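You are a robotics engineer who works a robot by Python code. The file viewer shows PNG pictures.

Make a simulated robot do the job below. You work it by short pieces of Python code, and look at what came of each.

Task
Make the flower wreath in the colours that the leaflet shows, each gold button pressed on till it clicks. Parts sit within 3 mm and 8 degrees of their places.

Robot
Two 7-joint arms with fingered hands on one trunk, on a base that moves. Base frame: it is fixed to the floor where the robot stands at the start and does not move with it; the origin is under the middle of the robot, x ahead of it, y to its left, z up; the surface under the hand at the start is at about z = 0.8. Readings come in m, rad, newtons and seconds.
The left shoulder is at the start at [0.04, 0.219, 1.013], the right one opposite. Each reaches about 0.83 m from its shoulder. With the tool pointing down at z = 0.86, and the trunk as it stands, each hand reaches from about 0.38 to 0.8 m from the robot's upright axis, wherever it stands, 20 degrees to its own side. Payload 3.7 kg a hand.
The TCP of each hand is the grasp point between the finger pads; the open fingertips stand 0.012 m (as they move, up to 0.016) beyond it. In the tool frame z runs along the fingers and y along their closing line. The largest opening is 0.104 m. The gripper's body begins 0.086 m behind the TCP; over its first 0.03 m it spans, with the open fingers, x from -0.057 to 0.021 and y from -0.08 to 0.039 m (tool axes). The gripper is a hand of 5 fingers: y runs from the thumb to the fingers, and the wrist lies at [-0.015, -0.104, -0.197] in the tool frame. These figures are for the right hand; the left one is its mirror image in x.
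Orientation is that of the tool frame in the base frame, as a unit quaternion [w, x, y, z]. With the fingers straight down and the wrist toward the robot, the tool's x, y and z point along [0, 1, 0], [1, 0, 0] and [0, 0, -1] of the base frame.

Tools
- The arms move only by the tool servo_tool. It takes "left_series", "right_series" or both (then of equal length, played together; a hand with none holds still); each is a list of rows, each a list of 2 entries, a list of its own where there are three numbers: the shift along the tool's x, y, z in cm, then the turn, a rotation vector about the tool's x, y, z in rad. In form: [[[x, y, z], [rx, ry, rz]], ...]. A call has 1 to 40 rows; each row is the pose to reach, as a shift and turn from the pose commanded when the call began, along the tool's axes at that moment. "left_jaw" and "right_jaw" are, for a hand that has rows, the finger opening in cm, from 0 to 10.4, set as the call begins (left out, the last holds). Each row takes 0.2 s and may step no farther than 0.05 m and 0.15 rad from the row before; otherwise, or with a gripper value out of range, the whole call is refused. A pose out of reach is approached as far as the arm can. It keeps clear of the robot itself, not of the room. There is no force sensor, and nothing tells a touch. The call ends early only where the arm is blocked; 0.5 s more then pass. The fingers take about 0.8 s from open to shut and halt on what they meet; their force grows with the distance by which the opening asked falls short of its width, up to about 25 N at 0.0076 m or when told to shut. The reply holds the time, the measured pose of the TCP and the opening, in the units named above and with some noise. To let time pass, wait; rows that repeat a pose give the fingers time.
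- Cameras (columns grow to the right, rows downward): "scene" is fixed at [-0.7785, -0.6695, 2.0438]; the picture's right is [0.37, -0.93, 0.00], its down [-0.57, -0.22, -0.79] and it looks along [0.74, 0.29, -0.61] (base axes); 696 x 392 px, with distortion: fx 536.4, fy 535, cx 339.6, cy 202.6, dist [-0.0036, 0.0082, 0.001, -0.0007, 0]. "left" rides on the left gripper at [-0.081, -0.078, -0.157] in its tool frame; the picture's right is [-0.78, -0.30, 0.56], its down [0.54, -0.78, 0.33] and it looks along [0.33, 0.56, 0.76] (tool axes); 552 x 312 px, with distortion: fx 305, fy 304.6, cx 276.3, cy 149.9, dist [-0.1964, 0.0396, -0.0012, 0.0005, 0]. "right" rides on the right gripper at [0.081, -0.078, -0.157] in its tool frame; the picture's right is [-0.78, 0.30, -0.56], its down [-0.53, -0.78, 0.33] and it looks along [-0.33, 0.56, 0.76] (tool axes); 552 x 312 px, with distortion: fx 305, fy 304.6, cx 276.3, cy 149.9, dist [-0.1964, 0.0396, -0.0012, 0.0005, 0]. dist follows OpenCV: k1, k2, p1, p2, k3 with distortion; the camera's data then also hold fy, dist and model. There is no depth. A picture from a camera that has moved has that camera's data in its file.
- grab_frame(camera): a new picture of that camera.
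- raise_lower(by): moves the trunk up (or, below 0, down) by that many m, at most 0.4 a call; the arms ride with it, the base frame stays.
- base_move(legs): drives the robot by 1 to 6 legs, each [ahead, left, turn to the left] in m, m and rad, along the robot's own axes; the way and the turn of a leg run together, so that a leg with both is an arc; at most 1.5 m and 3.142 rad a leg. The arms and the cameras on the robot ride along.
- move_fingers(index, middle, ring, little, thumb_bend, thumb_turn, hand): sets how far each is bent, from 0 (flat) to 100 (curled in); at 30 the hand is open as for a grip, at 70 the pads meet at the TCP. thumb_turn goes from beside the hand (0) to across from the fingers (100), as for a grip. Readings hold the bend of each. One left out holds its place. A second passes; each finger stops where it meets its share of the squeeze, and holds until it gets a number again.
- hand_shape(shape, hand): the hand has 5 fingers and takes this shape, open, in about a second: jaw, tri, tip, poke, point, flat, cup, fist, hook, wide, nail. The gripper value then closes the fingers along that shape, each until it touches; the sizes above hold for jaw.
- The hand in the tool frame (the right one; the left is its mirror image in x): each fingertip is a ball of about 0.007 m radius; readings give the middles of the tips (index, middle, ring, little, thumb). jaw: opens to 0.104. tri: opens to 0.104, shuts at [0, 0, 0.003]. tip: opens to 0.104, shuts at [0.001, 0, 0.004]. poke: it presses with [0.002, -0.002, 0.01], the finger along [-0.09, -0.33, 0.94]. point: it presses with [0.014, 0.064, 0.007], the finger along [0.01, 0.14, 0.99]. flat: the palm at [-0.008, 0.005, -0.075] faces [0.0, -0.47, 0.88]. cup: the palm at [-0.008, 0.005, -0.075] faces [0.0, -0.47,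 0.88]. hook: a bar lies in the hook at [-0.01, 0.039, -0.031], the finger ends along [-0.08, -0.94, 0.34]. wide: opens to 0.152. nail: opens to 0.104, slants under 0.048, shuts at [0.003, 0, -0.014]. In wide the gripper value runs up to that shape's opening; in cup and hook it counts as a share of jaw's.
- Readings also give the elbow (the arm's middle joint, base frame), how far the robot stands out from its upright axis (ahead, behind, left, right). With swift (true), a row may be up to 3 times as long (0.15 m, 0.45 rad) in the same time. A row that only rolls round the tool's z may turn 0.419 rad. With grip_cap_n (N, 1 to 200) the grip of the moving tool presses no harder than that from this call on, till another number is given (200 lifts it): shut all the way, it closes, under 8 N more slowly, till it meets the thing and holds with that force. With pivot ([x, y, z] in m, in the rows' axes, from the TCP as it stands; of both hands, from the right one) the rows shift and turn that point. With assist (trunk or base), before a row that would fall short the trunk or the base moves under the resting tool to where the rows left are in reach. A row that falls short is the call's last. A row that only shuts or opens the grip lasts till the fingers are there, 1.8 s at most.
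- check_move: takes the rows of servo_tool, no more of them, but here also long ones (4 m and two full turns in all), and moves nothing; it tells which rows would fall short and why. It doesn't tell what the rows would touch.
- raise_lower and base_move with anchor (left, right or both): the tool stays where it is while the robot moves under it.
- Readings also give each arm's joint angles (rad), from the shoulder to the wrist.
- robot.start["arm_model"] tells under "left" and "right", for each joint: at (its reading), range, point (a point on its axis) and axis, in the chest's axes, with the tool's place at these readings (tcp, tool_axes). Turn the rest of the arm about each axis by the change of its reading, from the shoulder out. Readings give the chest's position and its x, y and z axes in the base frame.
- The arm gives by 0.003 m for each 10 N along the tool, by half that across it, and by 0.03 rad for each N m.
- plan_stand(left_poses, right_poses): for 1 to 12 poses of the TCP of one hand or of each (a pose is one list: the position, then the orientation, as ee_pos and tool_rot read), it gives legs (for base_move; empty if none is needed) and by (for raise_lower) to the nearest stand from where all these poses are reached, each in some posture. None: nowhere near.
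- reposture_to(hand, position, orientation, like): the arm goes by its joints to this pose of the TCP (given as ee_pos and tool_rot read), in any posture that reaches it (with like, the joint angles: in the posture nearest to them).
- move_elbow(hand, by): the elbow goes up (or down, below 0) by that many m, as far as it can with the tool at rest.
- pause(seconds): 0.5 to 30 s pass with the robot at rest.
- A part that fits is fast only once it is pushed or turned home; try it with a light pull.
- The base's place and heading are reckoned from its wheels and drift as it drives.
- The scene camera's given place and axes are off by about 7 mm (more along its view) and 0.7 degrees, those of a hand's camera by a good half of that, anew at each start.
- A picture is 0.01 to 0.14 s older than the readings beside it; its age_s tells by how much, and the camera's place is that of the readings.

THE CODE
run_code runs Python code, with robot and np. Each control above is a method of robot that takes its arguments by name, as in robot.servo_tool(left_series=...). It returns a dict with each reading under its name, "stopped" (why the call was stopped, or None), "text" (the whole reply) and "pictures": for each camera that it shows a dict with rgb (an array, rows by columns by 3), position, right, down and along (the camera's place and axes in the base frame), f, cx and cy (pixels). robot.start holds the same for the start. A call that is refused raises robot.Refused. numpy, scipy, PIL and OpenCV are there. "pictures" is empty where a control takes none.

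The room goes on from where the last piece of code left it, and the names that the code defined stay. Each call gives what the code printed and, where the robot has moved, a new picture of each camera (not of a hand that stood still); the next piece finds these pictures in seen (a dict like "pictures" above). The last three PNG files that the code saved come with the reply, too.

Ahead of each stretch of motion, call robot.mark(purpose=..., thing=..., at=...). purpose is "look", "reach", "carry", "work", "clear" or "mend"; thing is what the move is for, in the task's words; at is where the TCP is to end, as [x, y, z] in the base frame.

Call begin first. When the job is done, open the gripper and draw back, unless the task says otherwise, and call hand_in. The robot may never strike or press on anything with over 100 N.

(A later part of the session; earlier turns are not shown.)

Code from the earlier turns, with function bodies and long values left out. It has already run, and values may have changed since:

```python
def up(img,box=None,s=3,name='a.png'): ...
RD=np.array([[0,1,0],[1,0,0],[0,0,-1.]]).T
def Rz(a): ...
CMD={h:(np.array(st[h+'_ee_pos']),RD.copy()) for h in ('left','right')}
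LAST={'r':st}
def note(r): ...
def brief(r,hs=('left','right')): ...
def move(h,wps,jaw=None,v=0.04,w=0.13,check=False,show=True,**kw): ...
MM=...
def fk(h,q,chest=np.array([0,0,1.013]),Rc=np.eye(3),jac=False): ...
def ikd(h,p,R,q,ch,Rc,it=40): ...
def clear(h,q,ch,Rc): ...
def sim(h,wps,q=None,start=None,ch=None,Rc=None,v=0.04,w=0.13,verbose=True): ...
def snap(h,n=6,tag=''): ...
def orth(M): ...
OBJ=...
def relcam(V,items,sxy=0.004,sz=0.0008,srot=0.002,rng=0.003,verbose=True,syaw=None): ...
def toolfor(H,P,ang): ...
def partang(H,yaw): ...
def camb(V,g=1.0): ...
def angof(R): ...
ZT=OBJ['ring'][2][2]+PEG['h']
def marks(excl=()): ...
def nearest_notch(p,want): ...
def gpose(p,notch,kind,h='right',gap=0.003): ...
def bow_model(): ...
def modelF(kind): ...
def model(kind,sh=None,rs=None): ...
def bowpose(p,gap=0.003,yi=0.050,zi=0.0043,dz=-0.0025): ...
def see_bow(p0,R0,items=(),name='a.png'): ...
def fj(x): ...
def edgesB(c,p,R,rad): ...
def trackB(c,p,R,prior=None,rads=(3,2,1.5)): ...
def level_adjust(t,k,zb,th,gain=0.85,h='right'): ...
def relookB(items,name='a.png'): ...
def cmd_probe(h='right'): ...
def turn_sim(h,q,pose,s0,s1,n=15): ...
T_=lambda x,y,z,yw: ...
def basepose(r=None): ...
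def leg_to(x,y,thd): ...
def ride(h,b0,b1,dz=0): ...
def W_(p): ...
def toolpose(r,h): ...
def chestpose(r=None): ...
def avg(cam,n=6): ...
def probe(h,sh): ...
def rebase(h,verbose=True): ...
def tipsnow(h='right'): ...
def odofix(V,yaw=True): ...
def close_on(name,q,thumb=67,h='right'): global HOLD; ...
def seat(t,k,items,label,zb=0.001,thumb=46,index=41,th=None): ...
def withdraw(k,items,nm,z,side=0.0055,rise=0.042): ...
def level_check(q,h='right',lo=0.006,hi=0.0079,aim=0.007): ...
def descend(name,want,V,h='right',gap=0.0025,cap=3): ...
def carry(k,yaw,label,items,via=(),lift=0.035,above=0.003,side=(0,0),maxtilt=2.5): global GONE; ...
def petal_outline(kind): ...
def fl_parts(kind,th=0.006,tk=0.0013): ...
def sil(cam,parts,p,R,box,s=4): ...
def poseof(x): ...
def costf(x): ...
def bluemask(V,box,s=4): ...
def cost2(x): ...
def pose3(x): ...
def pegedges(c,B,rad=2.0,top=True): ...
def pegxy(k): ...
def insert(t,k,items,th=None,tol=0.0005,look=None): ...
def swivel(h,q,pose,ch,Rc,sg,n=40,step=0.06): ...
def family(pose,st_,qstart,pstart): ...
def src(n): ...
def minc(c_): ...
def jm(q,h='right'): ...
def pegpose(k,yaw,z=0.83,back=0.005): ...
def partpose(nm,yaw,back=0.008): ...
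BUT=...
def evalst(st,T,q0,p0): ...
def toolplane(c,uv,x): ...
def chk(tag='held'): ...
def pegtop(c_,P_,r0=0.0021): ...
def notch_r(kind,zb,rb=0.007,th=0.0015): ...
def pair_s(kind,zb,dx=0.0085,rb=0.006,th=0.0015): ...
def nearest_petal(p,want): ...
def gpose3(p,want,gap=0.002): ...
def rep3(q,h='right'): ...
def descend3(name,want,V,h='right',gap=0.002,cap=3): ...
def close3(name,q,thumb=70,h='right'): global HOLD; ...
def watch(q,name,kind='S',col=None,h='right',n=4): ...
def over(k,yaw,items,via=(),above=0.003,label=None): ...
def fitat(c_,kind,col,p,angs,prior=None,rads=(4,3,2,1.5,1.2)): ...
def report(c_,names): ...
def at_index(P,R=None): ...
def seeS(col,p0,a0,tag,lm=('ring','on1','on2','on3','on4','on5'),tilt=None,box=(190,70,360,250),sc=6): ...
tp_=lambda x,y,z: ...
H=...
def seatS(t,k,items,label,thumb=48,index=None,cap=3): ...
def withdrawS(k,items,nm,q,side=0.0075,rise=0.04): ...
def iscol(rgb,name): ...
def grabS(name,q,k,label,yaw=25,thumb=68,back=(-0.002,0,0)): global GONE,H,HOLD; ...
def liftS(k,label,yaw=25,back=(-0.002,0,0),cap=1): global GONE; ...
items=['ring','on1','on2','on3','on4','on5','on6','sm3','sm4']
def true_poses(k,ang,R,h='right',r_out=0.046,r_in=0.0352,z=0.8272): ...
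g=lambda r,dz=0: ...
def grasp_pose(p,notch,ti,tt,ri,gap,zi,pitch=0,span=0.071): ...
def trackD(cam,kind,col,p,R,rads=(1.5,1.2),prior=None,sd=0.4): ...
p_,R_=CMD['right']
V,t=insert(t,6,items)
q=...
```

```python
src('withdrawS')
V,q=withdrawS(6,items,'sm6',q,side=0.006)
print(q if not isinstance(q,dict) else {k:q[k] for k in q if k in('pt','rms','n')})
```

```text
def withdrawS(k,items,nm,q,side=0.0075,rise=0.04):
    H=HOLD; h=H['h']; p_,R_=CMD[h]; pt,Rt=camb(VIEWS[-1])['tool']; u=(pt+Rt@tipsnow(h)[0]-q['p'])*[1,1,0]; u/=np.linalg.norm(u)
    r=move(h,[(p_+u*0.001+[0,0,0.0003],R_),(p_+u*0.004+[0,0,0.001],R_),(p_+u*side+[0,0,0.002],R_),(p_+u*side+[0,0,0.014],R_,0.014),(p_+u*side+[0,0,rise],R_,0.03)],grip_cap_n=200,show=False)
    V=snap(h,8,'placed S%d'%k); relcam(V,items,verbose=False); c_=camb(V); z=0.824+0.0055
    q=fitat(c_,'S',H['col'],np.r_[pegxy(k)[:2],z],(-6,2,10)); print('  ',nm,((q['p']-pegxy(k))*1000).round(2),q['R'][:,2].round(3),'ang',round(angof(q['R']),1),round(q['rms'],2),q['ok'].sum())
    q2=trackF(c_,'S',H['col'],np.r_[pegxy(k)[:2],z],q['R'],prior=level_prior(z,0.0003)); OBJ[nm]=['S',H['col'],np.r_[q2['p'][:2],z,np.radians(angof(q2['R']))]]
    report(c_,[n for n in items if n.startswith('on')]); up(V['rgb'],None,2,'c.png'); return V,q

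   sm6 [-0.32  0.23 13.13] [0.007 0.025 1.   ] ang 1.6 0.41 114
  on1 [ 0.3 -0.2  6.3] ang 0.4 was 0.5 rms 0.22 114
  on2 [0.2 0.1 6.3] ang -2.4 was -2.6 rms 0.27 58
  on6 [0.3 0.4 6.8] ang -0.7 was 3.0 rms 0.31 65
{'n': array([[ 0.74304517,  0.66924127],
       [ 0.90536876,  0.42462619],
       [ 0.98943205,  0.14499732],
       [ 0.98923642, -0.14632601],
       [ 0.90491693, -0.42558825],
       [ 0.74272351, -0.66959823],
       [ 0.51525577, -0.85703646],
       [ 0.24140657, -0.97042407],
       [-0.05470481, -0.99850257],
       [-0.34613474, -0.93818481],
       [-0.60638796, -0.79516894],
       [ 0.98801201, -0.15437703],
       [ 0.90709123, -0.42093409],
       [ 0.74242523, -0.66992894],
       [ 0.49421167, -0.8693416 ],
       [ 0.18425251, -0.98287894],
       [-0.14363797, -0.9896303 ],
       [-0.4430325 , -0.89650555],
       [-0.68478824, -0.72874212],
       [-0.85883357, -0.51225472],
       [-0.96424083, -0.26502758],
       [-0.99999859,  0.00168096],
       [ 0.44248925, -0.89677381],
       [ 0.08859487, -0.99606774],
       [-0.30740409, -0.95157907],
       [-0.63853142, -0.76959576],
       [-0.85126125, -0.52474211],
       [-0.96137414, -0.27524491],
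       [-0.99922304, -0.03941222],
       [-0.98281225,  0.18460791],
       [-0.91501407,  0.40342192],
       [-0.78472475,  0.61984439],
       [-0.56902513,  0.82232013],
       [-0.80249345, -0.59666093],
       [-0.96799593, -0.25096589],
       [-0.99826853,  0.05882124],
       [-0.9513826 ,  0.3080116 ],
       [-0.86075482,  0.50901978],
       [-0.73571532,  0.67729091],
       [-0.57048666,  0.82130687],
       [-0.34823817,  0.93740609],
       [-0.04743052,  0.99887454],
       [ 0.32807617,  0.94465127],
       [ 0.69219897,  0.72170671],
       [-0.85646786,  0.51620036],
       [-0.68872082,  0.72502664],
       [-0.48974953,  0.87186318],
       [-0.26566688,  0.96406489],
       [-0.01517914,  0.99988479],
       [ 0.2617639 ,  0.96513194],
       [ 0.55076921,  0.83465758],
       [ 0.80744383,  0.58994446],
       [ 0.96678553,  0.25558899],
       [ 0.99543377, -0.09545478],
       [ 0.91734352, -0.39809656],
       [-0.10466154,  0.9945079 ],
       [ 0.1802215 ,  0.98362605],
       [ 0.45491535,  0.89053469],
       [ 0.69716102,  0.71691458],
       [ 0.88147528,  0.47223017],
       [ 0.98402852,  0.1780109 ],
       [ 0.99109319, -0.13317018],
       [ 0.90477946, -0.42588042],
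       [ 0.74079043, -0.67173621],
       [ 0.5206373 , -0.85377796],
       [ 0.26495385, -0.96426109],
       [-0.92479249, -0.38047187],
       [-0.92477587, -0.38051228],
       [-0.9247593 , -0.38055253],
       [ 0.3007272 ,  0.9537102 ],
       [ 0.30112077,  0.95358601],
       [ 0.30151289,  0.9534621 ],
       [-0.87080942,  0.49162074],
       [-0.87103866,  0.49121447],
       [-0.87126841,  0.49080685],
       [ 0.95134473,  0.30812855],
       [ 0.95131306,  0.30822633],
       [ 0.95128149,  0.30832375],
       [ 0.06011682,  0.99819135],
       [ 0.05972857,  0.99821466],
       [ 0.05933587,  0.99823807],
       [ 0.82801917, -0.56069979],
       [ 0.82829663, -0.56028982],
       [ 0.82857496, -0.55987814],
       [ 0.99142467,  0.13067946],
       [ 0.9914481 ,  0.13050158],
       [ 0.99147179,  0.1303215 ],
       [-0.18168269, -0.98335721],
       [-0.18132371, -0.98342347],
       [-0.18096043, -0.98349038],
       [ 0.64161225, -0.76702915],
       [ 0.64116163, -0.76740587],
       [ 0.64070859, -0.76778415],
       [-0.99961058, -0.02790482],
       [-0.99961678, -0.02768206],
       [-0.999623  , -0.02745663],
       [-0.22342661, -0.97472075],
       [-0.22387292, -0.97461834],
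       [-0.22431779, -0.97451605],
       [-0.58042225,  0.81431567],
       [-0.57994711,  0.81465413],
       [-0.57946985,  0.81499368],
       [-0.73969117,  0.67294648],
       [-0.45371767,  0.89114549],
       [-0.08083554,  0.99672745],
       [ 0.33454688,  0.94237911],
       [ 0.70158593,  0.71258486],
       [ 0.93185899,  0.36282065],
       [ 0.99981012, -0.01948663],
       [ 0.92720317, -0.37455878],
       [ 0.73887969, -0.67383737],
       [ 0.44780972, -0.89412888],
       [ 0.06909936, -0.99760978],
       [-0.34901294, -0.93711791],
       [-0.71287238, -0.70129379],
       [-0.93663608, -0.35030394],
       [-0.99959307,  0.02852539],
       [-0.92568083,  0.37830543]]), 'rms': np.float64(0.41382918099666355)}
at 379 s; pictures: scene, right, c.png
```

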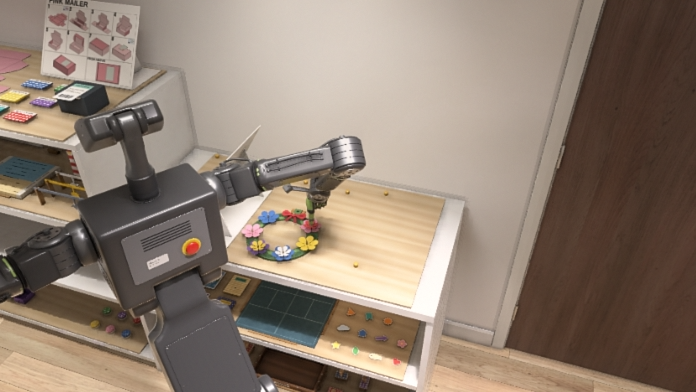

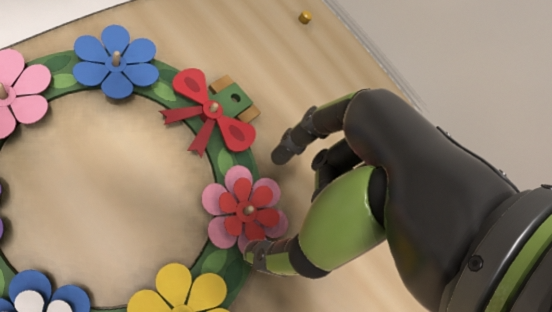

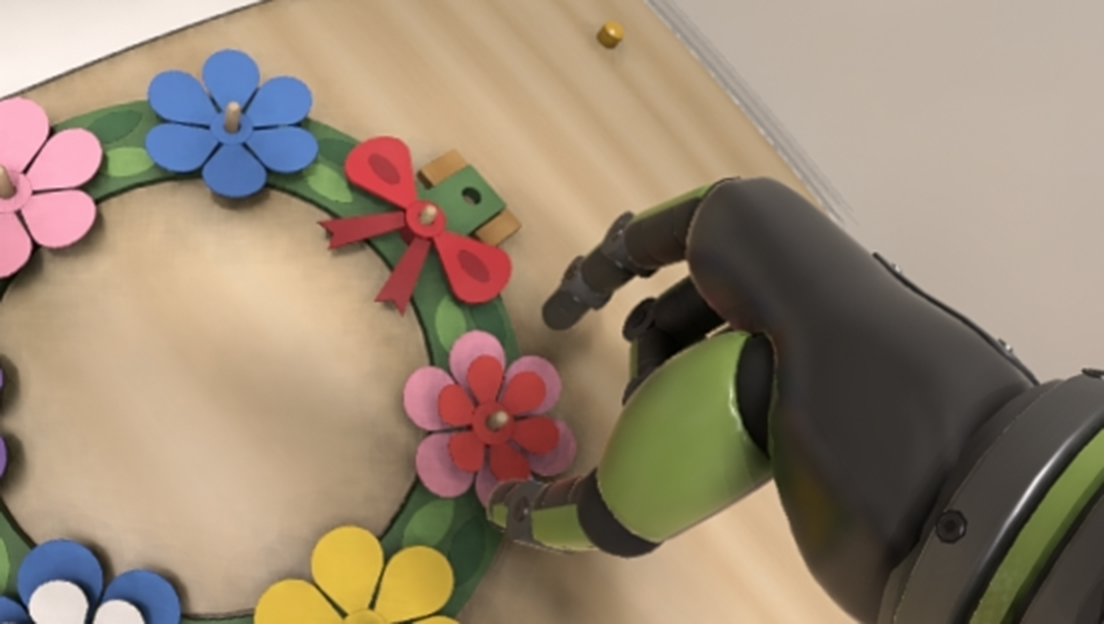

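```python
OBJ['sm6'][2][2]=0.8301
if 'sm6' not in items: items.append('sm6')
ROLL=[0.0]
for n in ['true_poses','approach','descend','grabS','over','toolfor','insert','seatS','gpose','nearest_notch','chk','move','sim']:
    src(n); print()
print(OBJ); print(BUT)
```

```text
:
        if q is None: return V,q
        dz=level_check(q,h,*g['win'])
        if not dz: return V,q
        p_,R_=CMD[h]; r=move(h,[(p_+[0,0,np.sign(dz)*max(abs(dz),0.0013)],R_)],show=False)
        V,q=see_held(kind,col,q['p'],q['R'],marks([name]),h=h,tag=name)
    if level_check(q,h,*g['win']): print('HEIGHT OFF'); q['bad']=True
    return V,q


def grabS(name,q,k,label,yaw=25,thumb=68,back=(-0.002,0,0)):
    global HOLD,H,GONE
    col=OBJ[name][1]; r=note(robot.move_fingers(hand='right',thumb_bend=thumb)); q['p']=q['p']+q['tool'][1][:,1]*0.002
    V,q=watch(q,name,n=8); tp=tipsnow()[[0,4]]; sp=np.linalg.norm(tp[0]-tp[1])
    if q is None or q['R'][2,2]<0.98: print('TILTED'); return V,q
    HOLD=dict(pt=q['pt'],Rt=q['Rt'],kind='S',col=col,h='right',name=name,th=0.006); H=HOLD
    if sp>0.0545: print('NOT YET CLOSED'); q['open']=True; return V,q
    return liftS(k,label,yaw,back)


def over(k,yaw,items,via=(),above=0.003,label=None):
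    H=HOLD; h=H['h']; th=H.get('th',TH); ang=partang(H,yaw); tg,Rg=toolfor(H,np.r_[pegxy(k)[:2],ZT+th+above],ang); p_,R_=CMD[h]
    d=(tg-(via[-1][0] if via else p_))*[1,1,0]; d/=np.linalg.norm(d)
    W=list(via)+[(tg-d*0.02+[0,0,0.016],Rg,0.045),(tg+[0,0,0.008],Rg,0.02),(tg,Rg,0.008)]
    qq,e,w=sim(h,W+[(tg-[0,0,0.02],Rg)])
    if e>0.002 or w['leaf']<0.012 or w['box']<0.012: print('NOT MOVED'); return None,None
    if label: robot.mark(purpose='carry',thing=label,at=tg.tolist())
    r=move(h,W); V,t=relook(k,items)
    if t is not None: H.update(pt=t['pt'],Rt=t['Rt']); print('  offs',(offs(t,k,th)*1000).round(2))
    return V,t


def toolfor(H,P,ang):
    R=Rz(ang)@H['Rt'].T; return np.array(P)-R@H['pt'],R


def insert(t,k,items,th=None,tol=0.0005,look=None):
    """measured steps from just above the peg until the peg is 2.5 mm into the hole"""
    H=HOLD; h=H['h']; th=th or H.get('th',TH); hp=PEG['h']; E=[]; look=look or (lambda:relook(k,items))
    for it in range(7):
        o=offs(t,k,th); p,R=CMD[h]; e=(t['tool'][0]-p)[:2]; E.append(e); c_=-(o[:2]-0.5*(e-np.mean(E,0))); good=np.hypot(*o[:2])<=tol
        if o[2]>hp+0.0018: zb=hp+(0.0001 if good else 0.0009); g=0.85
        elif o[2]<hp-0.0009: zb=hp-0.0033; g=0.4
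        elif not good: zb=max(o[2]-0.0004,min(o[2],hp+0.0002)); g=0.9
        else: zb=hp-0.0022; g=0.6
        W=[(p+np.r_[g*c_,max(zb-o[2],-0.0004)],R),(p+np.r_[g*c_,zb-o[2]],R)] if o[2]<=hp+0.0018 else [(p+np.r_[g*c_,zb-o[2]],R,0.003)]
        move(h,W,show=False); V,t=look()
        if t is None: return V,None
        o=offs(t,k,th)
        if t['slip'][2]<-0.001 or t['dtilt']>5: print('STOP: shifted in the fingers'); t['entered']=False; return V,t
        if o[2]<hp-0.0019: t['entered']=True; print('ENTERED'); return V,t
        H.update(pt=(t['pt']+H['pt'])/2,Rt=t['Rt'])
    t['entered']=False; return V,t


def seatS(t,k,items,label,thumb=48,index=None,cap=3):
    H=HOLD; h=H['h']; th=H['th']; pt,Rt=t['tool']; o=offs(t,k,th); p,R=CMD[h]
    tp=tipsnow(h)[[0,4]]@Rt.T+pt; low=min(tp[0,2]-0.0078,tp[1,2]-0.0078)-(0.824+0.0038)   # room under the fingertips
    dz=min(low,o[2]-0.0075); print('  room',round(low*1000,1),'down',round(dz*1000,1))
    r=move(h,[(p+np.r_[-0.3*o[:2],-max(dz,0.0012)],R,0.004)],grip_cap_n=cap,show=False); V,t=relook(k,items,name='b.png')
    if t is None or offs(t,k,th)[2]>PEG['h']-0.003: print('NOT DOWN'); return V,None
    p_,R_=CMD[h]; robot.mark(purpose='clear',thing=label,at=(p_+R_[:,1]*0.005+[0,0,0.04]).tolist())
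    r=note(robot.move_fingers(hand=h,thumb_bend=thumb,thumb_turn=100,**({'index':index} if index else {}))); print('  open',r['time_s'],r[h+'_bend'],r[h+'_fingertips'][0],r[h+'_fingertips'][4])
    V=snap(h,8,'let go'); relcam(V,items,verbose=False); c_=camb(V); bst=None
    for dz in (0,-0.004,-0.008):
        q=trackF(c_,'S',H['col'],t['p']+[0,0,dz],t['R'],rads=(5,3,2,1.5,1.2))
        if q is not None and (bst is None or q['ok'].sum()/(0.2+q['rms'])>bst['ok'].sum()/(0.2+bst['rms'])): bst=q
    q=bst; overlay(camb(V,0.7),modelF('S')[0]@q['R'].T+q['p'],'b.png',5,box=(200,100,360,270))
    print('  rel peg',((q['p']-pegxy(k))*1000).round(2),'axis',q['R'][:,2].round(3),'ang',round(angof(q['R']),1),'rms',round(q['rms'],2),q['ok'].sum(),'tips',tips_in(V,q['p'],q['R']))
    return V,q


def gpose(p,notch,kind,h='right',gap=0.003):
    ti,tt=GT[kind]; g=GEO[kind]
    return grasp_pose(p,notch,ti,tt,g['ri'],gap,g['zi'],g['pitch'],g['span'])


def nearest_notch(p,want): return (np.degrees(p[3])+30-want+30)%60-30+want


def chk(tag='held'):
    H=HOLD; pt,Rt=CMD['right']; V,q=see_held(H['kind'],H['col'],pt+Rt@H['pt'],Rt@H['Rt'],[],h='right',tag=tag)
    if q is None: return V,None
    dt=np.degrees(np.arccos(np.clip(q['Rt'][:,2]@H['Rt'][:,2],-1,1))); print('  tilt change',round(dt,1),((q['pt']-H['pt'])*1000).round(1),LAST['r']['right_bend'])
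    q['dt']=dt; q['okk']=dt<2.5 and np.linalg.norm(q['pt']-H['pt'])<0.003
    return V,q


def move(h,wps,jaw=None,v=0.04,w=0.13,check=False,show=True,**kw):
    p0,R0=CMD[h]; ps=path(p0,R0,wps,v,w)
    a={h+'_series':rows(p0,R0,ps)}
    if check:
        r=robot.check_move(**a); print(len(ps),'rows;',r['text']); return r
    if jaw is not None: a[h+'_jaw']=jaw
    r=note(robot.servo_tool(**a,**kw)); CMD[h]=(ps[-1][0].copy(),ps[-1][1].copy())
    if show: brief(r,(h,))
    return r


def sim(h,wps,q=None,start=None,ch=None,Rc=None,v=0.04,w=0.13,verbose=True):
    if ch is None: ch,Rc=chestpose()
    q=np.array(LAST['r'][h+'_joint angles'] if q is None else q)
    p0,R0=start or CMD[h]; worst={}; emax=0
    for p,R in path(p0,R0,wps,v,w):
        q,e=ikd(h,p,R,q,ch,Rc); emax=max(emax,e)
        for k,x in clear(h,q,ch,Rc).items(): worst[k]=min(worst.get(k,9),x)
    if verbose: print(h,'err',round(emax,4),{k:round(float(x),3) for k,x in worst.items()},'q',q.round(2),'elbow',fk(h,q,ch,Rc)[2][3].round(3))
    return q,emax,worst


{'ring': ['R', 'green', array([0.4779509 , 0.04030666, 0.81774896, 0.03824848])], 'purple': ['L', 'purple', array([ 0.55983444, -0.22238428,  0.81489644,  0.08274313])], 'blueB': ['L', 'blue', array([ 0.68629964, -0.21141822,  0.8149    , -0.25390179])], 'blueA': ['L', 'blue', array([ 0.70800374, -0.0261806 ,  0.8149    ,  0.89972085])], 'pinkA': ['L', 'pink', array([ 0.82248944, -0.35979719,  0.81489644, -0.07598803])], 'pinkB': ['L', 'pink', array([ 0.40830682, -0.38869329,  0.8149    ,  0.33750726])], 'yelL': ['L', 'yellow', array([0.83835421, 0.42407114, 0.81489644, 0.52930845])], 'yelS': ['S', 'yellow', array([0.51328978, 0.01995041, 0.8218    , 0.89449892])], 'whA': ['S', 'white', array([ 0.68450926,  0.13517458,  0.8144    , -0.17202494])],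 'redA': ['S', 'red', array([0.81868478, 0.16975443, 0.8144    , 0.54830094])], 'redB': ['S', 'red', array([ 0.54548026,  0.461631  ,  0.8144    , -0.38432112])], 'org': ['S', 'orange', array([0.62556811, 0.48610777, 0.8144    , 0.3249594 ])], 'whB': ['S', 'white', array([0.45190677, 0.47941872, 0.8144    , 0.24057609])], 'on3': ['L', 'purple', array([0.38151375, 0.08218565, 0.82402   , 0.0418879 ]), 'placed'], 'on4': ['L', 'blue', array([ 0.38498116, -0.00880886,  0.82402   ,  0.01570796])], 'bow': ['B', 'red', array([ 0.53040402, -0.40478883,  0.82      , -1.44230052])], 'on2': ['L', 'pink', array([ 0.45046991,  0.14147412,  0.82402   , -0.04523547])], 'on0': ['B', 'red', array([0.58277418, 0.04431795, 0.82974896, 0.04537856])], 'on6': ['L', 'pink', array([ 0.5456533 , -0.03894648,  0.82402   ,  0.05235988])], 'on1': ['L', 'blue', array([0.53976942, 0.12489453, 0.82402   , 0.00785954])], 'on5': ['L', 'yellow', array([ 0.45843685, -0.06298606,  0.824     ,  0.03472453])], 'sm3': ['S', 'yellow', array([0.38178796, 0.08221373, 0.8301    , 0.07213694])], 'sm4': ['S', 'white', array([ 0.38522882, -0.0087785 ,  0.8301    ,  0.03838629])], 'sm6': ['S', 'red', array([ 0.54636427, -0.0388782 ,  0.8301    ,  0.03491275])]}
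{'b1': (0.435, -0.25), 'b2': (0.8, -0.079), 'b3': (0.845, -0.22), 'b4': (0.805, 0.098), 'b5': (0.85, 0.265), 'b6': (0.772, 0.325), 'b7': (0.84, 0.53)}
at 379 s; pictures: none, as the robot has not moved
```

```python
print(H['pt'],H['Rt'].round(3))
ch,Rc=chestpose(); print(ch,angof(Rc),basepose())
q0=np.array(LAST['r']['right_joint angles'])
def st_eval(st,T,elb=None):
    ch=np.array([st[0],st[1],st[3]]); Rc=Rz(st[2]); s=''
    b0=basepose(); 
    p0=(np.array([0.62,st[1]-0.0,1.12]),T_(0,0,0,10)[1])
    # start posture: carry the present one along
    qs,e,w=sim('right',[(np.array([0.62,b0[1],1.12]),p0[1])],q=q0,verbose=False,v=0.06,w=0.2)
    for nm,pose in T:
        q_,e,w=sim('right',[(np.r_[pose[0][:2],1.12],pose[1]),(np.r_[pose[0][:2],0.95],pose[1]),pose],q=qs,start=p0,ch=ch,Rc=Rc,verbose=False,v=0.06,w=0.2)
        q_,e=ikd('right',*pose,q_,ch,Rc); c_=clear('right',q_,ch,Rc)
        s+=' %s:%s'%(nm,'X' if e>0.001 else '%.0f(%s)/%.1f/%.1f'%(min(w['leaf'],w['box'],w['body'],w['cam'])*1000,min(('leaf','box','body','cam'),key=lambda k:w[k])[0],q_[3],jm(q_).min()))
    print(st,s)
T=[]
for nm,want in (('redB',8),('whB',-16),('whB',44),('org',-11),('org',49)):
    p=OBJ[nm][2]; T.append((nm+str(round(nearest_notch(p,want))),gpose(p,nearest_notch(p,want),'S')))
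for k in (1,2,5):
    for yw in (25,-35):
        a=partang(H,yw); T.append(('P%d_%d'%(k,yw),toolfor(H,np.r_[pegxy(k)[:2],0.835],a)))
off=ch[:2]-basepose()[:2]; print(off)
for y in (0.15,0.25,0.3,0.35,0.42,0.48):
    st_eval((-0.007+off[0],y+off[1],58,ch[2]),T)
```

```text
[0.0027017  0.00833895 0.0057693 ] [[ 0.618  0.781  0.09 ]
 [ 0.784 -0.621  0.005]
 [ 0.06   0.067 -0.996]]
[-0.00841791  0.11274644  1.2214    ] 58.43581636857354 [-0.0064  0.1119  1.016 ]
[-0.00201791  0.00084644]
(np.float64(-0.009017907746192634), np.float64(0.15084644130100866), 58, np.float64(1.2214))  redB8:X whB-16:X whB44:X org-11:X org49:X P1_25:59(c)/2.2/0.3 P1_-35:-1(l)/2.2/0.0 P2_25:59(l)/2.4/0.1 P2_-35:X P5_25:57(c)/2.1/0.2 P5_-35:59(c)/2.4/0.1
(np.float64(-0.009017907746192634), np.float64(0.25084644130100864), 58, np.float64(1.2214))  redB8:X whB-16:X whB44:X org-11:X org49:X P1_25:59(c)/2.1/0.1 P1_-35:-1(l)/2.3/0.2 P2_25:53(l)/2.4/0.2 P2_-35:-13(l)/2.5/0.0 P5_25:X P5_-35:59(c)/2.2/0.1
(np.float64(-0.009017907746192634), np.float64(0.3008464413010087), 58, np.float64(1.2214))  redB8:X whB-16:X whB44:X org-11:X org49:X P1_25:59(c)/2.0/0.3 P1_-35:-1(l)/2.2/0.3 P2_25:53(l)/2.3/0.2 P2_-35:-4(l)/2.5/0.0 P5_25:X P5_-35:X
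(np.float64(-0.009017907746192634), np.float64(0.3508464413010086), 58, np.float64(1.2214))  redB8:X whB-16:X whB44:X org-11:X org49:48(l)/1.7/0.0 P1_25:X P1_-35:-1(l)/2.2/0.1 P2_25:53(l)/2.2/0.2 P2_-35:-8(l)/2.4/0.1 P5_25:X P5_-35:X
(np.float64(-0.009017907746192634), np.float64(0.4208464413010087), 58, np.float64(1.2214))  redB8:42(l)/2.1/0.0 whB-16:X whB44:-9(l)/2.3/0.2 org-11:X org49:-1(l)/1.8/0.7 P1_25:X P1_-35:-1(l)/2.1/0.2 P2_25:X P2_-35:-17(l)/2.3/0.0 P5_25:-35(c)/1.1/0.0 P5_-35:X
(np.float64(-0.009017907746192634), np.float64(0.4808464413010086), 58, np.float64(1.2214))  redB8:42(l)/2.2/0.3 whB-16:X whB44:31(l)/2.4/0.2 org-11:28(b)/1.9/0.1 org49:33(l)/1.8/0.7 P1_25:X P1_-35:X P2_25:X P2_-35:-17(l)/2.2/0.0 P5_25:-14(c)/0.6/0.0 P5_-35:X
at 379 s; pictures: none, as the robot has not moved
```

```python
import time
rng_=np.random.default_rng(0)
def bestpost(pose,ch,Rc,seeds):
    best=None
    for s in seeds:
        q_,e=ikd('right',*pose,s,ch,Rc,it=80)
        if e>0.001: continue
        for qq in [q_]+swivel('right',q_,pose,ch,Rc,1,n=20,step=0.12)+swivel('right',q_,pose,ch,Rc,-1,n=20,step=0.12):
            c_=clear('right',qq,ch,Rc); sc=min(minc(c_)/0.03,jm(qq).min()/0.15)
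            if best is None or sc>best[0]: best=(sc,qq,minc(c_),jm(qq).min())
        break
    return best
seeds=[q0,np.array([1.0,1.9,-1.5,2.0,0.3,-0.2,1.0]),np.array([0.5,1.5,-1.0,2.0,0.0,-0.5,0.5])]
print(MM['right']['rg'].round(2))
t0=time.time()
T=[]
for nm,want in (('redB',8),('redB',-52),('redB',68),('whB',-16),('whB',44),('org',-11),('org',49)):
    p=OBJ[nm][2]; T.append((nm+str(round(nearest_notch(p,want))),gpose(p,nearest_notch(p,want),'S')))
for k in (1,2):
    for yw in (25,-35):
        a=partang(H,yw); T.append(('P%d_%d'%(k,yw),toolfor(H,np.r_[pegxy(k)[:2],0.835],a)))
for y in (0.28,0.33,0.38,0.43,0.48,0.53):
    ch_=np.array([-0.009,y,1.2214]); s=''
    for nm,pose in T:
        b=bestpost(pose,ch_,Rz(58),seeds); s+=' %s:%s'%(nm,'X' if b is None else '%.0f/%.2f'%(b[2]*1000,b[3]))
    print(y,s)
print(time.time()-t0)
```

```text
[[-1.15  2.97]
 [-0.4   2.57]
 [-2.57  2.57]
 [ 0.03  2.51]
 [-2.86  2.86]
 [-2.01  2.01]
 [-3.    3.  ]]
0.28  redB8:42/0.22 redB-52:30/0.18 redB68:-10/0.00 whB-16:31/0.24 whB44:30/0.12 org-11:28/0.62 org49:17/0.14 P1_25:59/0.30 P1_-35:24/0.26 P2_25:59/0.20 P2_-35:7/0.02
0.33  redB8:40/0.22 redB-52:30/0.17 redB68:-16/0.00 whB-16:31/0.19 whB44:25/0.09 org-11:28/0.57 org49:15/0.14 P1_25:59/0.30 P1_-35:24/0.29 P2_25:59/0.21 P2_-35:7/0.06
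0.38  redB8:37/0.21 redB-52:30/0.17 redB68:-17/0.53 whB-16:31/0.16 whB44:15/0.11 org-11:28/0.51 org49:13/0.13 P1_25:59/0.43 P1_-35:24/0.22 P2_25:59/0.10 P2_-35:7/0.08
0.43  redB8:34/0.20 redB-52:30/0.18 redB68:11/0.55 whB-16:31/0.18 whB44:11/0.09 org-11:28/0.45 org49:11/0.07 P1_25:59/0.31 P1_-35:24/0.18 P2_25:59/0.39 P2_-35:7/0.06
0.48  redB8:42/0.34 redB-52:30/0.24 redB68:11/0.36 whB-16:31/0.16 whB44:44/0.16 org-11:28/0.39 org49:48/0.72 P1_25:56/0.32 P1_-35:24/0.16 P2_25:59/0.06 P2_-35:7/0.07
0.53  redB8:42/0.32 redB-52:30/0.26 redB68:11/0.56 whB-16:31/0.12 whB44:35/0.17 org-11:28/0.60 org49:48/0.31 P1_25:59/0.15 P1_-35:24/0.20 P2_25:59/0.04 P2_-35:7/0.04
5.945709228515625
at 379 s; pictures: none, as the robot has not moved
```

```python
def trace(q,p0,wps,ch,Rc,tag=''):
    for i,wp in enumerate(wps):
        q,e,w=sim('right',[wp],q=q,start=p0,ch=ch,Rc=Rc,verbose=False); p0=wp[:2]
        print('  ',tag,i,wp[0].round(3),'e%.4f'%e,{k:int(v*1000) for k,v in w.items() if k in('leaf','box','body','cam','wall')},q.round(2),'jm%.2f'%jm(q).min(),fk('right',q,ch,Rc)[2][3].round(2))
    return q
Tn=dict(T)
for y in (0.30,):
    ch_=np.array([-0.009,y,1.2214])
    for nm in ('redB8','whB-16','whB44','org-11','P1_25','P2_25'):
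        b=bestpost(Tn[nm],ch_,Rz(58),seeds); print(nm,b[1].round(2),fk('right',b[1],ch_,Rz(58))[2][3].round(2))
ch_=np.array([-0.009,0.30,1.2214])
b=bestpost(Tn['P1_25'],ch_,Rz(58),seeds)
P=Tn['P1_25']; G=Tn['redB8']
W=[(np.r_[0.56,0.12,1.0],P[1]),(np.r_[0.62,0.15,1.12],P[1]),(np.r_[0.64,0.33,1.12],G[1]),(np.r_[0.60,0.45,1.02],G[1]),(G[0]+[0,0,0.05],G[1]),G]
qe=trace(b[1],P,W,ch_,Rz(58))
qe=trace(qe,G,W[::-1][1:]+[P],ch_,Rz(58))
```

```text
redB8 [ 1.56  1.01 -2.29  1.9   0.67 -1.25  2.3 ] [0.51 0.23 1.21]
whB-16 [ 1.45  0.74 -2.14  1.91  0.98 -1.6   2.8 ] [0.5  0.32 1.18]
whB44 [ 1.58  1.02 -2.4   2.14  0.31 -1.11  2.09] [0.51 0.23 1.21]
org-11 [ 1.63  0.81 -2.41  1.48  1.06 -1.15  2.32] [0.51 0.29 1.22]
P1_25 [ 1.28  2.26 -2.25  2.02  0.02 -0.19  1.66] [ 0.31 -0.08  1.26]
P2_25 [ 0.87  2.12 -2.31  2.28 -0.86 -0.61  2.6 ] [ 0.37 -0.04  1.31]
    0 [0.56 0.12 1.  ] e0.0000 {'leaf': 70, 'wall': 286, 'box': 372, 'body': 152, 'cam': 59} [ 0.61  2.5  -1.61  2.14  0.28  0.08  1.8 ] jm0.07 [ 0.3  -0.01  1.42]
    1 [0.62 0.15 1.12] e0.0001 {'leaf': 90, 'wall': 225, 'box': 372, 'body': 143, 'cam': 59} [ 0.62  2.56 -1.22  1.94 -0.68  0.47  2.96] jm0.00 [ 0.28 -0.01  1.43]
    2 [0.64 0.33 1.12] e0.0855 {'leaf': 31, 'wall': 183, 'box': 289, 'body': 149, 'cam': 59} [-0.12  2.57 -0.82  1.95  0.04  0.03  3.  ] jm0.00 [0.38 0.16 1.48]
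    3 [0.6  0.45 1.02] e0.0844 {'leaf': 28, 'wall': 198, 'box': 85, 'body': 135, 'cam': 59} [-0.54  2.57 -0.07  1.98  1.35 -0.74  2.08] jm0.00 [0.43 0.26 1.44]
    4 [0.543 0.459 0.871] e0.0000 {'leaf': 65, 'wall': 266, 'box': 75, 'body': 133, 'cam': 59} [-1.05  2.57  0.13  1.99  0.89 -0.88  2.67] jm0.00 [0.47 0.33 1.34]
    5 [0.543 0.459 0.821] e0.0185 {'leaf': 43, 'wall': 306, 'box': 75, 'body': 140, 'cam': 59} [-1.15  2.57  0.12  1.94  0.81 -0.82  2.75] jm0.00 [0.48 0.34 1.31]
    0 [0.543 0.459 0.871] e0.0000 {'leaf': 53, 'wall': 308, 'box': 75, 'body': 138, 'cam': 59} [-1.05  2.56  0.13  1.99  0.89 -0.88  2.67] jm0.00 [0.47 0.33 1.34]
    1 [0.6  0.45 1.02] e0.0001 {'leaf': 79, 'wall': 251, 'box': 77, 'body': 133, 'cam': 59} [-0.54  2.57 -0.07  1.98  1.35 -0.74  2.08] jm0.00 [0.43 0.25 1.44]
    2 [0.64 0.33 1.12] e0.0000 {'leaf': 80, 'wall': 214, 'box': 113, 'body': 143, 'cam': 59} [ 0.01  2.49 -0.47  1.99  1.61 -0.72  1.47] jm0.08 [0.37 0.12 1.47]
    3 [0.62 0.15 1.12] e0.0000 {'leaf': 68, 'wall': 217, 'box': 274, 'body': 151, 'cam': 59} [ 0.94  2.46 -1.19  1.94  2.01 -0.7   0.15] jm0.10 [ 0.28 -0.05  1.37]
    4 [0.56 0.12 1.  ] e0.0001 {'leaf': 90, 'wall': 241, 'box': 372, 'body': 142, 'cam': 59} [ 0.98  2.52 -1.64  2.14  1.74 -0.31  0.2 ] jm0.05 [ 0.26 -0.06  1.36]
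    5 [0.533 0.119 0.84 ] e0.0001 {'leaf': 70, 'wall': 292, 'box': 372, 'body': 153, 'cam': 59} [ 1.54  2.41 -2.27  2.02  0.81 -0.3   0.71] jm0.16 [ 0.27 -0.09  1.22]
at 379 s; pictures: none, as the robot has not moved
```

```python
R25=Rz(25)@RD; f=true_poses(2,92.2,R25)
W=[(f(0.046,0.040)[0]+[0.02,-0.04,0],R25,0.045),(f(0.046,0.014)[0],R25,0.025)]
qq,e,w=sim('right',W+[f(0.046),f(0.035)]); print(jm(qq).round(2))
if e<0.002 and w['leaf']>0.012:
    robot.mark(purpose='mend',thing='large pink flower',at=f(0.0362)[0].tolist())
    r=move('right',W); V=snap('right',8,'true2'); relcam(V,[n for n in items if n!='on2']); c_=camb(V); report(c_,['on2','on6','sm6'])
    pt,Rt=c_['tool']; tp=tipsnow()[[0,4]]@Rt.T+pt; print('index',tp[0],'want',f(0.046,0.014)[0]+R25@tipsnow()[0],'thumb',tp[1],np.linalg.norm(tp[1,:2]-pegxy(2)[:2]),np.linalg.norm(tp[1,:2]-pegxy(3)[:2]))
```

```text
right err 0.006 {'leaf': 0.037, 'wall': 0.327, 'box': 0.408, 'body': 0.076, 'table': 0.116, 'cam': 0.059} q [ 1.45  1.4  -2.49  2.45  0.03 -1.32  2.18] elbow [ 0.495 -0.079  1.199]
[1.51 1.16 0.08 0.06 2.84 0.69 0.82]
at 379 s; pictures: scene
```

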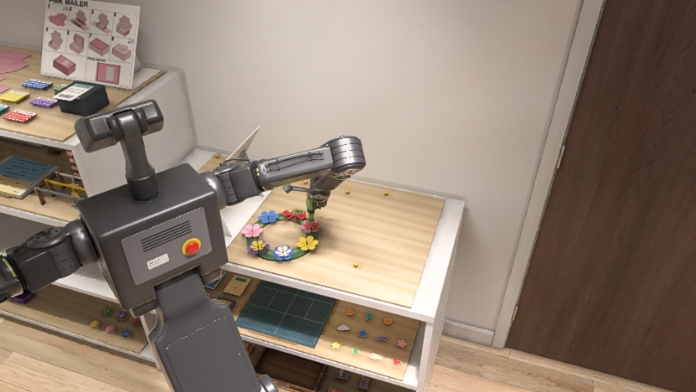

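```python
ch,Rc=chestpose(); b0=basepose(); q0=np.array(LAST['r']['right_joint angles'])
pB=OBJ['redB'][2]; G=gpose(pB,nearest_notch(pB,8),'S',gap=0.0018); print(G[0])
for yB in (0.48,0.52):
  for tx,ty in ((0.66,0.0),(0.62,-0.04)):
    dy=yB-b0[1]; print('--- stand',yB,'transit',tx,ty)
    TR=(np.array([tx,b0[1]+ty,1.125]),G[1])
    q1=trace(q0,CMD['right'],[(np.array([0.58,0.0,0.96]),CMD['right'][1]),TR],ch,Rc,'up')
    ch2=ch+[0,dy,0]; TR2=(TR[0]+[0,dy,0],TR[1])
    q2=trace(q1,TR2,[(G[0]+[0.02,0.005,0.14],G[1]),G],ch2,Rc,'down')
    q3=trace(q2,G,[(G[0]+[0.02,0.005,0.14],G[1]),TR2],ch2,Rc,'up')
    dy3=0.22-yB; ch3=ch2+[0,dy3,0]; TR3=(TR2[0]+[0,dy3,0],TR2[1]); P=Tn['P1_25']
    q4=trace(q3,TR3,[(P[0]+[0.03,-0.0,0.15],P[1]),P],ch3,Rc,'place')
```

```text
[0.54135026 0.45912783 0.8214    ]
--- stand 0.48 transit 0.66 0.0
   up 0 [0.58 0.   0.96] e0.0001 {'leaf': 198, 'wall': 268, 'box': 555, 'body': 180, 'cam': 59} [ 0.64  2.28 -1.52  2.15  0.59 -0.16  1.55] jm0.28 [ 0.35 -0.2   1.38]
   up 1 [0.66  0.112 1.125] e0.0000 {'leaf': 145, 'wall': 200, 'box': 438, 'body': 152, 'cam': 59} [ 0.01  2.57 -0.62  1.95  1.75 -0.56  1.31] jm0.00 [ 0.36 -0.05  1.48]
   down 0 [0.561 0.464 0.961] e0.0001 {'leaf': 110, 'wall': 210, 'box': 67, 'body': 152, 'cam': 59} [-0.06  2.21 -0.72  2.36  0.66 -0.84  2.28] jm0.16 [0.43 0.28 1.4 ]
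   down 1 [0.541 0.459 0.821] e0.0000 {'leaf': 42, 'wall': 295, 'box': 71, 'body': 184, 'cam': 59} [-0.27  1.67 -0.68  2.18  0.28 -1.1   2.29] jm0.33 [0.48 0.25 1.24]
   up 0 [0.561 0.464 0.961] e0.0001 {'leaf': 59, 'wall': 290, 'box': 70, 'body': 186, 'cam': 59} [-0.09  2.23 -0.71  2.36  0.65 -0.82  2.31] jm0.16 [0.43 0.29 1.4 ]
   up 1 [0.66  0.48  1.125] e0.0001 {'leaf': 127, 'wall': 191, 'box': 67, 'body': 151, 'cam': 59} [ 0.01  2.57 -0.62  1.95  1.75 -0.56  1.31] jm0.00 [0.36 0.31 1.48]
   place 0 [0.563 0.119 0.99 ] e0.0001 {'leaf': 57, 'wall': 215, 'box': 356, 'body': 153, 'cam': 59} [ 0.61  2.38 -1.44  2.25  0.7  -0.2   1.49] jm0.18 [ 0.33 -0.09  1.4 ]
   place 1 [0.533 0.119 0.84 ] e0.0001 {'leaf': 70, 'wall': 291, 'box': 448, 'body': 178, 'cam': 59} [ 1.35  2.13 -2.24  2.15  0.12 -0.45  1.64] jm0.33 [ 0.35 -0.14  1.24]
--- stand 0.48 transit 0.62 -0.04
   up 0 [0.58 0.   0.96] e0.0001 {'leaf': 198, 'wall': 268, 'box': 555, 'body': 180, 'cam': 59} [ 0.64  2.28 -1.52  2.15  0.59 -0.16  1.55] jm0.28 [ 0.35 -0.2   1.38]
   up 1 [0.62  0.072 1.125] e0.0001 {'leaf': 176, 'wall': 241, 'box': 477, 'body': 151, 'cam': 59} [ 0.25  2.56 -0.74  2.12  1.6  -0.63  1.35] jm0.00 [ 0.33 -0.11  1.48]
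   down 0 [0.561 0.464 0.961] e0.0001 {'leaf': 110, 'wall': 243, 'box': 70, 'body': 154, 'cam': 59} [ 0.07  2.13 -0.77  2.36  0.7  -0.91  2.17] jm0.16 [0.43 0.26 1.38]
   down 1 [0.541 0.459 0.821] e0.0000 {'leaf': 42, 'wall': 295, 'box': 71, 'body': 184, 'cam': 59} [-0.09  1.65 -0.85  2.18  0.28 -1.11  2.26] jm0.33 [0.48 0.24 1.23]
   up 0 [0.561 0.464 0.961] e0.0001 {'leaf': 59, 'wall': 290, 'box': 70, 'body': 188, 'cam': 59} [ 0.05  2.14 -0.77  2.36  0.7  -0.9   2.18] jm0.16 [0.43 0.26 1.38]
   up 1 [0.62  0.44  1.125] e0.0001 {'leaf': 120, 'wall': 231, 'box': 75, 'body': 151, 'cam': 59} [ 0.25  2.56 -0.74  2.12  1.6  -0.63  1.35] jm0.00 [0.33 0.26 1.48]
   place 0 [0.563 0.119 0.99 ] e0.0001 {'leaf': 78, 'wall': 250, 'box': 391, 'body': 154, 'cam': 59} [ 0.66  2.38 -1.45  2.25  0.82 -0.23  1.35] jm0.19 [ 0.33 -0.09  1.39]
   place 1 [0.533 0.119 0.84 ] e0.0001 {'leaf': 70, 'wall': 291, 'box': 448, 'body': 178, 'cam': 59} [ 1.41  2.15 -2.26  2.15  0.19 -0.46  1.54] jm0.30 [ 0.35 -0.14  1.24]
--- stand 0.52 transit 0.66 0.0
   up 0 [0.58 0.   0.96] e0.0001 {'leaf': 198, 'wall': 268, 'box': 555, 'body': 180, 'cam': 59} [ 0.64  2.28 -1.52  2.15  0.59 -0.16  1.55] jm0.28 [ 0.35 -0.2   1.38]
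   up 1 [0.66  0.112 1.125] e0.0000 {'leaf': 145, 'wall': 200, 'box': 438, 'body': 152, 'cam': 59} [ 0.01  2.57 -0.62  1.95  1.75 -0.56  1.31] jm0.00 [ 0.36 -0.05  1.48]
   down 0 [0.561 0.464 0.961] e0.0001 {'leaf': 110, 'wall': 209, 'box': 51, 'body': 152, 'cam': 59} [ 0.15  2.22 -0.98  2.37  0.57 -0.78  2.23] jm0.14 [0.41 0.29 1.4 ]
   down 1 [0.541 0.459 0.821] e0.0000 {'leaf': 42, 'wall': 295, 'box': 71, 'body': 197, 'cam': 59} [ 0.08  1.74 -1.14  2.2   0.17 -1.01  2.38] jm0.32 [0.47 0.28 1.26]
   up 0 [0.561 0.464 0.961] e0.0001 {'leaf': 59, 'wall': 290, 'box': 70, 'body': 189, 'cam': 59} [ 0.16  2.22 -0.99  2.37  0.58 -0.78  2.22] jm0.14 [0.41 0.29 1.4 ]
   up 1 [0.66  0.52  1.125] e0.0001 {'leaf': 134, 'wall': 189, 'box': 51, 'body': 152, 'cam': 59} [ 0.01  2.57 -0.62  1.95  1.75 -0.56  1.3 ] jm0.00 [0.36 0.35 1.48]
   place 0 [0.563 0.119 0.99 ] e0.0001 {'leaf': 57, 'wall': 215, 'box': 356, 'body': 153, 'cam': 59} [ 0.61  2.38 -1.44  2.25  0.7  -0.2   1.49] jm0.18 [ 0.33 -0.09  1.4 ]
   place 1 [0.533 0.119 0.84 ] e0.0001 {'leaf': 70, 'wall': 291, 'box': 448, 'body': 178, 'cam': 59} [ 1.35  2.13 -2.24  2.15  0.12 -0.45  1.64] jm0.33 [ 0.35 -0.14  1.24]
--- stand 0.52 transit 0.62 -0.04
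   up 0 [0.58 0.   0.96] e0.0001 {'leaf': 198, 'wall': 268, 'box': 555, 'body': 180, 'cam': 59} [ 0.64  2.28 -1.52  2.15  0.59 -0.16  1.55] jm0.28 [ 0.35 -0.2   1.38]
   up 1 [0.62  0.072 1.125] e0.0001 {'leaf': 176, 'wall': 241, 'box': 477, 'body': 151, 'cam': 59} [ 0.25  2.56 -0.74  2.12  1.6  -0.63  1.35] jm0.00 [ 0.33 -0.11  1.48]
   down 0 [0.561 0.464 0.961] e0.0001 {'leaf': 110, 'wall': 242, 'box': 67, 'body': 153, 'cam': 59} [ 0.27  2.18 -1.04  2.37  0.62 -0.83  2.13] jm0.14 [0.41 0.27 1.39]
   down 1 [0.541 0.459 0.821] e0.0000 {'leaf': 42, 'wall': 295, 'box': 71, 'body': 197, 'cam': 59} [ 0.21  1.73 -1.26  2.2   0.18 -1.01  2.35] jm0.32 [0.47 0.27 1.26]
   up 0 [0.561 0.464 0.961] e0.0001 {'leaf': 59, 'wall': 290, 'box': 70, 'body': 194, 'cam': 59} [ 0.29  2.17 -1.05  2.37  0.62 -0.84  2.11] jm0.14 [0.41 0.27 1.38]
   up 1 [0.62  0.48  1.125] e0.0001 {'leaf': 127, 'wall': 230, 'box': 67, 'body': 151, 'cam': 59} [ 0.25  2.57 -0.74  2.12  1.6  -0.63  1.34] jm0.00 [0.33 0.3  1.48]
   place 0 [0.563 0.119 0.99 ] e0.0001 {'leaf': 78, 'wall': 250, 'box': 391, 'body': 154, 'cam': 59} [ 0.66  2.38 -1.45  2.25  0.81 -0.23  1.36] jm0.19 [ 0.33 -0.09  1.39]
   place 1 [0.533 0.119 0.84 ] e0.0001 {'leaf': 70, 'wall': 291, 'box': 448, 'body': 178, 'cam': 59} [ 1.41  2.15 -2.26  2.15  0.19 -0.46  1.54] jm0.30 [ 0.35 -0.14  1.24]
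at 379 s; pictures: none, as the robot has not moved
```

```python
yB=0.455; dy=yB-b0[1]
TR=(np.array([0.63,b0[1]-0.02,1.12]),G[1]); W=[(np.array([0.57,-0.01,0.95]),CMD['right'][1]),TR]
q1=trace(q0,CMD['right'],W,ch,Rc,'up'); ch2=ch+[0,dy,0]; TR2=(TR[0]+[0,dy,0],TR[1])
q2=trace(q1,TR2,[(G[0]+[0.02,0.005,0.14],G[1]),G],ch2,Rc,'down')
r=move('right',W,check=True)
robot.mark(purpose='reach',thing='small red flower',at=G[0].tolist())
r=move('right',W,v=0.045); print(r['right_joint angles'],r['right_elbow'],r['chest position'])
```

```text
up 0 [ 0.57 -0.01  0.95] e0.0001 {'leaf': 205, 'wall': 279, 'box': 555, 'body': 179, 'cam': 59} [ 0.72  2.29 -1.61  2.16  0.54 -0.17  1.55] jm0.28 [ 0.35 -0.21  1.37]
   up 1 [0.63  0.092 1.12 ] e0.0000 {'leaf': 158, 'wall': 230, 'box': 457, 'body': 152, 'cam': 59} [ 0.15  2.56 -0.68  2.08  1.61 -0.6   1.39] jm0.00 [ 0.34 -0.08  1.48]
   down 0 [0.561 0.464 0.961] e0.0001 {'leaf': 110, 'wall': 235, 'box': 70, 'body': 153, 'cam': 59} [-0.13  2.17 -0.58  2.34  0.74 -0.91  2.25] jm0.18 [0.45 0.27 1.39]
   down 1 [0.541 0.459 0.821] e0.0001 {'leaf': 28, 'wall': 295, 'box': 71, 'body': 179, 'cam': 59} [-0.46  1.55 -0.37  2.17  0.33 -1.19  2.14] jm0.35 [0.47 0.22 1.2 ]
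9 rows; every row is in reach
right fingertips at the last pose, as now bent (base frame): [[0.662, 0.096, 1.115], [0.622, 0.078, 1.177], [0.619, 0.063, 1.182], [0.62, 0.052, 1.187], [0.592, 0.088, 1.117]]
t 381.3 stopped None base [-0.0064, 0.1119, 1.016] chest [-0.0092, 0.1107, 1.2191]
  right [0.62931122 0.09108786 1.121     ] err mm [-0.7 -0.8  1. ] rot err [ 0.004 -0.001  0.003] w 0.0549 elbow [0.3427, -0.1073, 1.4672] q [0.225, 2.522, -0.674, 2.087, 1.588, -0.674, 1.375]
[0.225, 2.522, -0.674, 2.087, 1.588, -0.674, 1.375] [0.3427, -0.1073, 1.4672] [-0.0092, 0.1107, 1.2191]
at 381 s; pictures: scene, right
```

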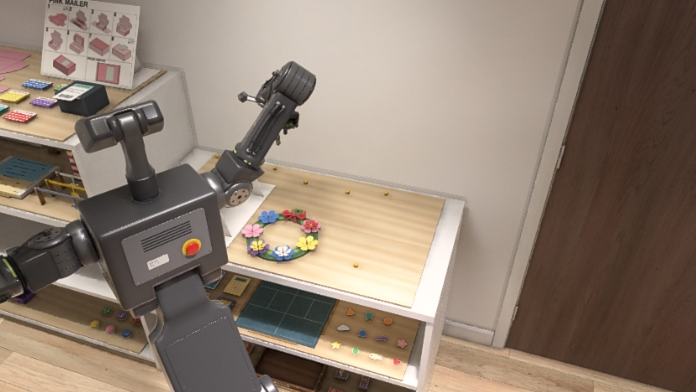

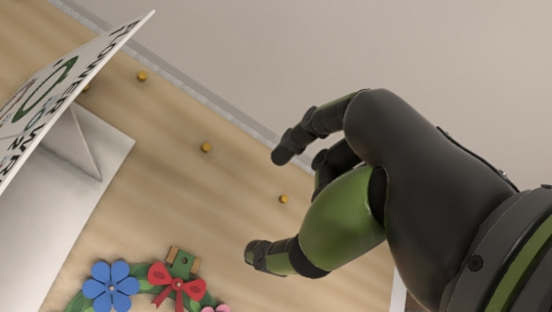

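```python
def shuttle(y,excl=(),x=-0.007,tag='stand',fix=True,**kw):
    b0=basepose(); r=note(robot.base_move(legs=[leg_to(x,y,58)],**kw)); b1=basepose(); ride('left',b0,b1)
    if 'anchor' not in kw: ride('right',b0,b1)
    brief(r,('right',)); rebase('right')
    V=snap('right',8,tag); return V
V=shuttle(0.465,tag='stand B2')
print(marks()); up(V['rgb'],None,2,'c.png')
```

```text
t 384.1 stopped None base [-0.0035, 0.4765, 1.012] chest [-0.0039, 0.4755, 1.2193]
  right [0.63343754 0.45009362 1.1215    ] err mm [ 0.6 -3.9  1.5] rot err [ 0.003 -0.003 -0.005] w 0.0549 elbow [0.3449, 0.2505, 1.4691] q [0.223, 2.522, -0.674, 2.089, 1.588, -0.674, 1.377]
right rebase n 9 res 0.0006 vs CMD [ 1.3 -5.6  1. ] [ 0.0026 -0.0023 -0.0038] vs measured [ 0.7 -1.7 -0.5] [-0.0003  0.0005  0.0009]
['ring', 'redB', 'org', 'whB', 'on3', 'on4', 'on2', 'on6', 'on1', 'on5', 'sm3', 'sm4', 'sm6']
at 384 s; pictures: scene, right, left, c.png
```

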